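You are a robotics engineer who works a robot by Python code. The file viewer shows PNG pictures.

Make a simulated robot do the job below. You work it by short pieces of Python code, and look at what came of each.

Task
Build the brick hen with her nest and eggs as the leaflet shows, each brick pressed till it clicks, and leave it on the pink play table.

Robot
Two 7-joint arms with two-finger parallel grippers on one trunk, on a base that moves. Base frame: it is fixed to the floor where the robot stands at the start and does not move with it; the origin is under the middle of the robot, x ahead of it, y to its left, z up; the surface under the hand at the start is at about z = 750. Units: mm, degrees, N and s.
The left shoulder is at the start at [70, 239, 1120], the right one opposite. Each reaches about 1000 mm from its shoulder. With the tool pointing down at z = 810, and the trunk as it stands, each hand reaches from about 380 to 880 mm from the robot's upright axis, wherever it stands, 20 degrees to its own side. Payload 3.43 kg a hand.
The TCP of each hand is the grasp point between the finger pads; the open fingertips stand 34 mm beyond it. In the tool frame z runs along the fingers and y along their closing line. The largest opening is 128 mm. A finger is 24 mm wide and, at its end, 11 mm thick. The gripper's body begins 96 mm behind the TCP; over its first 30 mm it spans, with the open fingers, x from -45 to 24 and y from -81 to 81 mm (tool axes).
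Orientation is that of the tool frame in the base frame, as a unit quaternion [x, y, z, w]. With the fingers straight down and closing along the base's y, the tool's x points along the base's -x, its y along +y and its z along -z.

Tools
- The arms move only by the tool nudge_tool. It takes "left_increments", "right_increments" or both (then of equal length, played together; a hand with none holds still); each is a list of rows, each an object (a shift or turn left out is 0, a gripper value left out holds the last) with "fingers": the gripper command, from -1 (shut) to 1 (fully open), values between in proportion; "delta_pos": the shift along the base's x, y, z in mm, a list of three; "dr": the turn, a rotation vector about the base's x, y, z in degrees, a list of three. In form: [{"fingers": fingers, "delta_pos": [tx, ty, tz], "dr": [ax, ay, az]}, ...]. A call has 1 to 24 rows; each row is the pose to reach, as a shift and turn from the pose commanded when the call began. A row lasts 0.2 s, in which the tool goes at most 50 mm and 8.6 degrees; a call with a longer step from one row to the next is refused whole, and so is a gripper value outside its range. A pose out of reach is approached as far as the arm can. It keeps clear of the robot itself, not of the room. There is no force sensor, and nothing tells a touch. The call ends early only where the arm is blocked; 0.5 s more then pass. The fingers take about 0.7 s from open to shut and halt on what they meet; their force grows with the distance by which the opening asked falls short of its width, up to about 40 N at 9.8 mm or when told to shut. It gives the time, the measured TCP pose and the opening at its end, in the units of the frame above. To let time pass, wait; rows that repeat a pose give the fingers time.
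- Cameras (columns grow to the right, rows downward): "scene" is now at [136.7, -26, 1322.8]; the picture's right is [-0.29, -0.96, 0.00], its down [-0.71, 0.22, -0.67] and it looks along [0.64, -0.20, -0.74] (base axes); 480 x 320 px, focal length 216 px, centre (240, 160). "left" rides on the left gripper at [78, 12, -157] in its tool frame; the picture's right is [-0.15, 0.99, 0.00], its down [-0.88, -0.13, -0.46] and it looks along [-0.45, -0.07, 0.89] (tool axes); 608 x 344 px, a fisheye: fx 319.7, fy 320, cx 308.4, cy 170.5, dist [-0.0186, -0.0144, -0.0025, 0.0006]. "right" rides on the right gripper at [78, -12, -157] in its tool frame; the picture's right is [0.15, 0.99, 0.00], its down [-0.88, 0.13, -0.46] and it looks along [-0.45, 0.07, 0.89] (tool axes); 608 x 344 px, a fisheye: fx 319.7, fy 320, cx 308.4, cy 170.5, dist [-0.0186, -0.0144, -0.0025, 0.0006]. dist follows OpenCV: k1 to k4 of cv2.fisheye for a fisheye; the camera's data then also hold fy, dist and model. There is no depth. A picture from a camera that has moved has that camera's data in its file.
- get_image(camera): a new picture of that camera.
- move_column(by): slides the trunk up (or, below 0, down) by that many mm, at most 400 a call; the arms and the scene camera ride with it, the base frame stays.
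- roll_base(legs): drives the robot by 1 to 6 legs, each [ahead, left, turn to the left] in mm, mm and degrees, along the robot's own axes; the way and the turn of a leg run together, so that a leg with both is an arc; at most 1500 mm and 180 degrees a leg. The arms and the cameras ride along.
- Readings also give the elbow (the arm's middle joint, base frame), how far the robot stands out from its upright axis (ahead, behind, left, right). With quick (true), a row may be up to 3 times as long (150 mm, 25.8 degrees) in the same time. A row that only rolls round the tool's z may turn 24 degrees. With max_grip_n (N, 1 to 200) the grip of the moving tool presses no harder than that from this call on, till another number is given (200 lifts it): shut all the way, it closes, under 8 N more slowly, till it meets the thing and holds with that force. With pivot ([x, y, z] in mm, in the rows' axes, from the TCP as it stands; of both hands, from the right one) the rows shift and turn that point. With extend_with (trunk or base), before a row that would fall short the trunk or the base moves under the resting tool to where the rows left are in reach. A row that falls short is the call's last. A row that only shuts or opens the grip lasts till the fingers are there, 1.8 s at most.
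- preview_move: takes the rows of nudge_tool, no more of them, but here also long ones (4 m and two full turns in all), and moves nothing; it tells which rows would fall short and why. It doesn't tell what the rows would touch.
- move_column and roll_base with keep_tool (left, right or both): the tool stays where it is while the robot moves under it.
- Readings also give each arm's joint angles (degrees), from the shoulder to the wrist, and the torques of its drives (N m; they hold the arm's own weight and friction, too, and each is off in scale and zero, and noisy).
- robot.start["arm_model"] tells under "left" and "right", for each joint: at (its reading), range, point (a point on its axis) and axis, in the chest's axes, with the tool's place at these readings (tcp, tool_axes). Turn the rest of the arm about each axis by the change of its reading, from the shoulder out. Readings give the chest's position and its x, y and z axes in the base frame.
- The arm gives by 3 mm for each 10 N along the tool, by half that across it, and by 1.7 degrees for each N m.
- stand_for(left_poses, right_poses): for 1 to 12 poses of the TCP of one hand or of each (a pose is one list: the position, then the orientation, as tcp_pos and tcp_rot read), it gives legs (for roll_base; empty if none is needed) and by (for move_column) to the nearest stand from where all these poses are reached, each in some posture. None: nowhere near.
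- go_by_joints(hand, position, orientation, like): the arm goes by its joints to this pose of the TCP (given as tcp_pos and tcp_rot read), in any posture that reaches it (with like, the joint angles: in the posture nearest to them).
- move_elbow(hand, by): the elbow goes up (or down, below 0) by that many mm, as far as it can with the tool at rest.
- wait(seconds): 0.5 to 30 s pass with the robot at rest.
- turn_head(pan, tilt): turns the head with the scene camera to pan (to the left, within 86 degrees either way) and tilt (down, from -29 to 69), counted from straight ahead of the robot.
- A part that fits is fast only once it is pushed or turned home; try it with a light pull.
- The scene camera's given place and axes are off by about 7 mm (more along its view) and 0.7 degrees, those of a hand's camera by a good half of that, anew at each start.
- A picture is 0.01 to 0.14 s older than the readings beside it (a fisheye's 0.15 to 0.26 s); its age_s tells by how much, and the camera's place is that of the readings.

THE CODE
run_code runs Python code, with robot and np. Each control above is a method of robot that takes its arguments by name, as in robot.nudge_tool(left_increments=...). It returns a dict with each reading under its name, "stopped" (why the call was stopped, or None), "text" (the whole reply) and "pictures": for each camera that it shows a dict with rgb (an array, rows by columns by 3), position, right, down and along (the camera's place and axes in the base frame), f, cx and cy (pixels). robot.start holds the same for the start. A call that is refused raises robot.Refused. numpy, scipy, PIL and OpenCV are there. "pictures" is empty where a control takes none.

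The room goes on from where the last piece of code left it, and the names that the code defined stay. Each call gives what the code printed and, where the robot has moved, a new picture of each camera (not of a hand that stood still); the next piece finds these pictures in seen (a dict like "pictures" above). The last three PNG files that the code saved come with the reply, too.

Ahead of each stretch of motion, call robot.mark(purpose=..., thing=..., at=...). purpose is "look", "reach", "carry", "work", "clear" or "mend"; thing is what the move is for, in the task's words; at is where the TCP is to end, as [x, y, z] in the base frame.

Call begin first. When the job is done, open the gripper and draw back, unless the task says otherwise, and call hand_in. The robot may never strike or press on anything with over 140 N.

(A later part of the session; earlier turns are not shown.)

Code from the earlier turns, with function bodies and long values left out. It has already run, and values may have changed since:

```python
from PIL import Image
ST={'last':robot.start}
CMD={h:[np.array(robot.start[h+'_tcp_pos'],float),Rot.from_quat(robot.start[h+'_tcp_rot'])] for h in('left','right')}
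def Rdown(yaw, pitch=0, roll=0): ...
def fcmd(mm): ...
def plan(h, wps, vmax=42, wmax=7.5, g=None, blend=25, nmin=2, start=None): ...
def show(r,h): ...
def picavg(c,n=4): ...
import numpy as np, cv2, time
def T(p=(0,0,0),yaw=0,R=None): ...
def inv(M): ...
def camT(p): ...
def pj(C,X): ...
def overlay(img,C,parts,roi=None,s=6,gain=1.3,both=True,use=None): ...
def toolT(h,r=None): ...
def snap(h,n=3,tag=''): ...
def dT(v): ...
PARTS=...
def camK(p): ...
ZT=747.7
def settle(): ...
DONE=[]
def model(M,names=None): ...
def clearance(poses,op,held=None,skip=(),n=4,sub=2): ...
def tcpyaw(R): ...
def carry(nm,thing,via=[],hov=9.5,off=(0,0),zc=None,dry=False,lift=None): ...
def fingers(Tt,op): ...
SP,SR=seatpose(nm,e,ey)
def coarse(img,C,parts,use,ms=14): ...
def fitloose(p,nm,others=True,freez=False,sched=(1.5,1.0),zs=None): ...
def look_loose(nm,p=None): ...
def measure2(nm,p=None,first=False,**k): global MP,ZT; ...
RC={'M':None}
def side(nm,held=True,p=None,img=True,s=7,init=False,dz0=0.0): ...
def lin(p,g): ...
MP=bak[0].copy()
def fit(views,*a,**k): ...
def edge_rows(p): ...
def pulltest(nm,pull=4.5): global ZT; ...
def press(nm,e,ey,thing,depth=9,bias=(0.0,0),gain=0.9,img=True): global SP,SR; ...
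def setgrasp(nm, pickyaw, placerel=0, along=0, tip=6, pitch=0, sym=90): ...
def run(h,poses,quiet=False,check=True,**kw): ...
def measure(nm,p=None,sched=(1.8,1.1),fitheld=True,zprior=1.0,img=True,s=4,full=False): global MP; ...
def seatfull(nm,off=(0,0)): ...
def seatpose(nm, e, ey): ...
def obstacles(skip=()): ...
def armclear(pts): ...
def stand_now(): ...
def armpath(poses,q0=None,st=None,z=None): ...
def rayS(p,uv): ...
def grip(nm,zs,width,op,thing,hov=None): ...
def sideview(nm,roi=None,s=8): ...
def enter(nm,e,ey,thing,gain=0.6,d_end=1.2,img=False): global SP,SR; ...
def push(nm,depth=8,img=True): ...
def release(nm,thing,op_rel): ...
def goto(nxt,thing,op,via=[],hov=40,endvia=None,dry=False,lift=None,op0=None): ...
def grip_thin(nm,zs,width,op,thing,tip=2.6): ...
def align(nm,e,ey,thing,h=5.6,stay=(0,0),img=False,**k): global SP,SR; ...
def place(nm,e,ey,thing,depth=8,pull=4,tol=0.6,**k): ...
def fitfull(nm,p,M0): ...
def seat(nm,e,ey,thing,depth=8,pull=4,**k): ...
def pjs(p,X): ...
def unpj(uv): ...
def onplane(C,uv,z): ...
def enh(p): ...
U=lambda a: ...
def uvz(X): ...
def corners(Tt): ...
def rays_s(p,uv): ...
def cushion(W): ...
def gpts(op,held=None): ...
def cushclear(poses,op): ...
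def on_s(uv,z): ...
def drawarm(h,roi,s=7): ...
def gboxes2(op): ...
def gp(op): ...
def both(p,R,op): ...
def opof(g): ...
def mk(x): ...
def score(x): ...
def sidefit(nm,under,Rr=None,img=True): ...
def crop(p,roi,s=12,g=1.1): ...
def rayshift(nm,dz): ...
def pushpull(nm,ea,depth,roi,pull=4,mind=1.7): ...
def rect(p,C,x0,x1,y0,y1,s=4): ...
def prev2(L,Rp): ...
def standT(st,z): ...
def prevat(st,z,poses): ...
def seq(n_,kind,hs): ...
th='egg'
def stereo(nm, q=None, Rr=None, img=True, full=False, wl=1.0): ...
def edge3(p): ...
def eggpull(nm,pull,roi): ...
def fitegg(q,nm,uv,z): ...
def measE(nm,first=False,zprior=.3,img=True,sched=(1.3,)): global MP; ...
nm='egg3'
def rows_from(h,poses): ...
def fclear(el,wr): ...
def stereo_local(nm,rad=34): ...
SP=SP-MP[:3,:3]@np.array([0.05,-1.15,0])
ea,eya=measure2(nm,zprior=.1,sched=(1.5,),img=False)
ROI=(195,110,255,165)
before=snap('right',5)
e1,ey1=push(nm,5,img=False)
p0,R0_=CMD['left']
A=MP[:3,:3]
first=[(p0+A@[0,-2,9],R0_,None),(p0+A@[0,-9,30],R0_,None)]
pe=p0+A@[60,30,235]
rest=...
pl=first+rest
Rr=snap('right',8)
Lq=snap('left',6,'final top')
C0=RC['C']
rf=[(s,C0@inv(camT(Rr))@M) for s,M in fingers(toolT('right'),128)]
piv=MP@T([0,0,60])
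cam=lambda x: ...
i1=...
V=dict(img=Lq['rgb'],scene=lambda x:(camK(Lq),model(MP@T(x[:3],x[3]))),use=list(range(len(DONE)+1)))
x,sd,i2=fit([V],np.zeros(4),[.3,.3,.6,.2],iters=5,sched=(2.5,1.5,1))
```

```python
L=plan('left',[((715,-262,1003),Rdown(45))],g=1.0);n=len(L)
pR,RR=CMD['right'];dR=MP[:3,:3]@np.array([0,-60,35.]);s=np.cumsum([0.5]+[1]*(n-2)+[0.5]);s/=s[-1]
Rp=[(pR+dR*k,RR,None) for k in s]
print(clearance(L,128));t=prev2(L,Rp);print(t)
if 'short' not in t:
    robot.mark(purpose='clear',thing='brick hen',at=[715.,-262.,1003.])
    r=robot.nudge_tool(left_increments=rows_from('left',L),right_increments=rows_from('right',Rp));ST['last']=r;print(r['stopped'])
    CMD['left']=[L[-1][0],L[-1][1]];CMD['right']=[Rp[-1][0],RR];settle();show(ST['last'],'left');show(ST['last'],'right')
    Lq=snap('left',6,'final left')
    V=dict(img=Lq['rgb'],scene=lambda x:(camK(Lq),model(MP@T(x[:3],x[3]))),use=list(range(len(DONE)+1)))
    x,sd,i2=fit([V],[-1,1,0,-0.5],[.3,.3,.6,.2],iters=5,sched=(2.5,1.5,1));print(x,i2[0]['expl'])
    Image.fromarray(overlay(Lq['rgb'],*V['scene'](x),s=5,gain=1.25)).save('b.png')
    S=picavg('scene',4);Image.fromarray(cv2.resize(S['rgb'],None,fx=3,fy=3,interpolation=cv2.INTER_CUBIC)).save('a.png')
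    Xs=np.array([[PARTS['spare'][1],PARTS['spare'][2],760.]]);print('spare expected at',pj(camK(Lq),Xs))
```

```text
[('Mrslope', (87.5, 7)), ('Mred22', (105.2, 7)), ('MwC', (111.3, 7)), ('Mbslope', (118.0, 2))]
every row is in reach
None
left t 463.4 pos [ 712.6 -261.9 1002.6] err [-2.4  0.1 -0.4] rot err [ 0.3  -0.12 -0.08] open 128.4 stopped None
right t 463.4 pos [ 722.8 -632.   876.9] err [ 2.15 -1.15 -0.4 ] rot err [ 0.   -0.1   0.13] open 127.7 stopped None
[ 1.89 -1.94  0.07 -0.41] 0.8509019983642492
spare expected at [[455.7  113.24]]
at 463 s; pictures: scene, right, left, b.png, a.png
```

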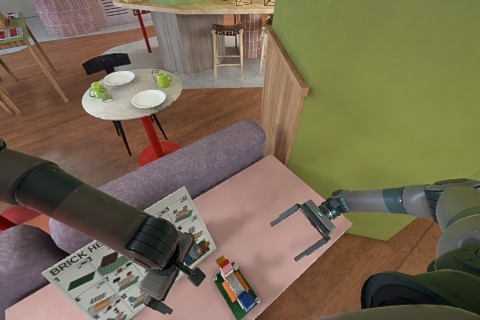

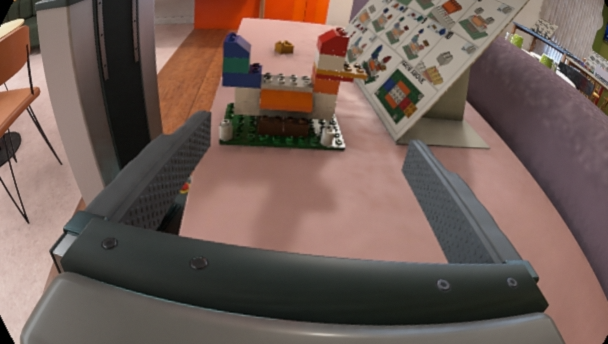

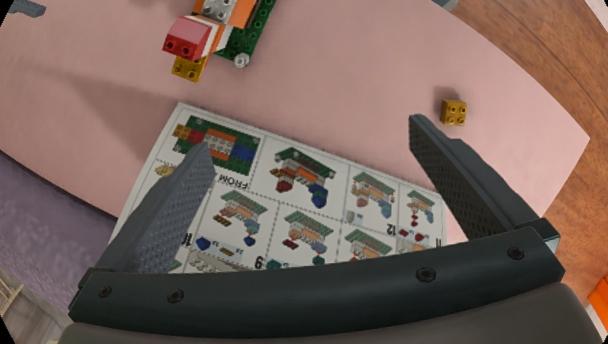

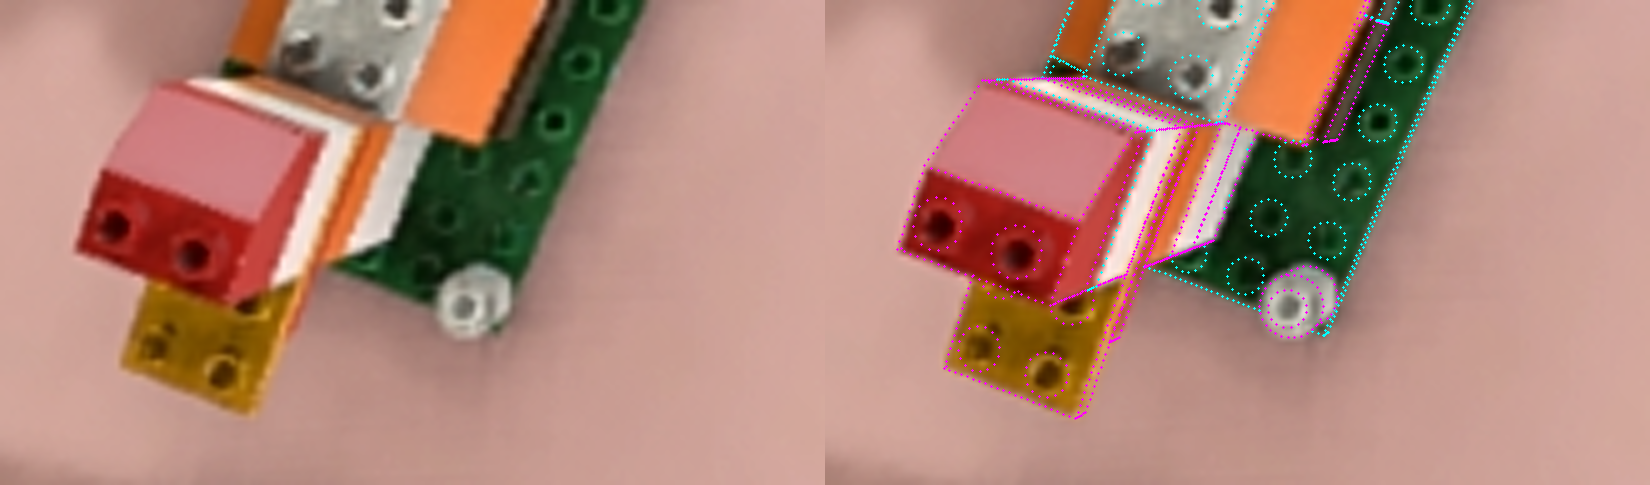

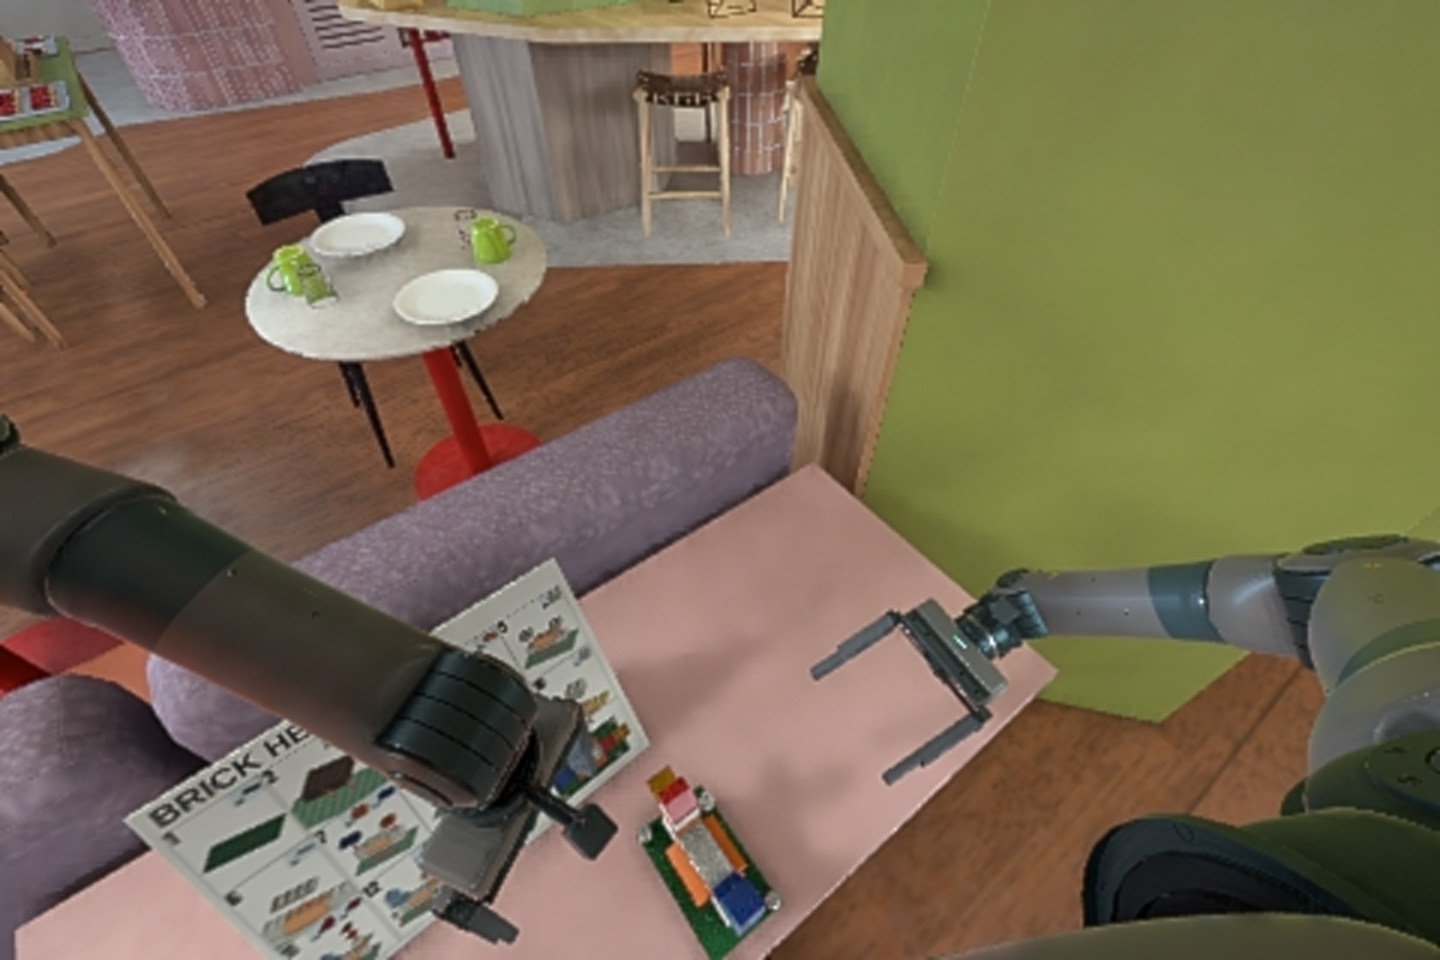

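Request:
hand_in()

```text
Handed in.
```

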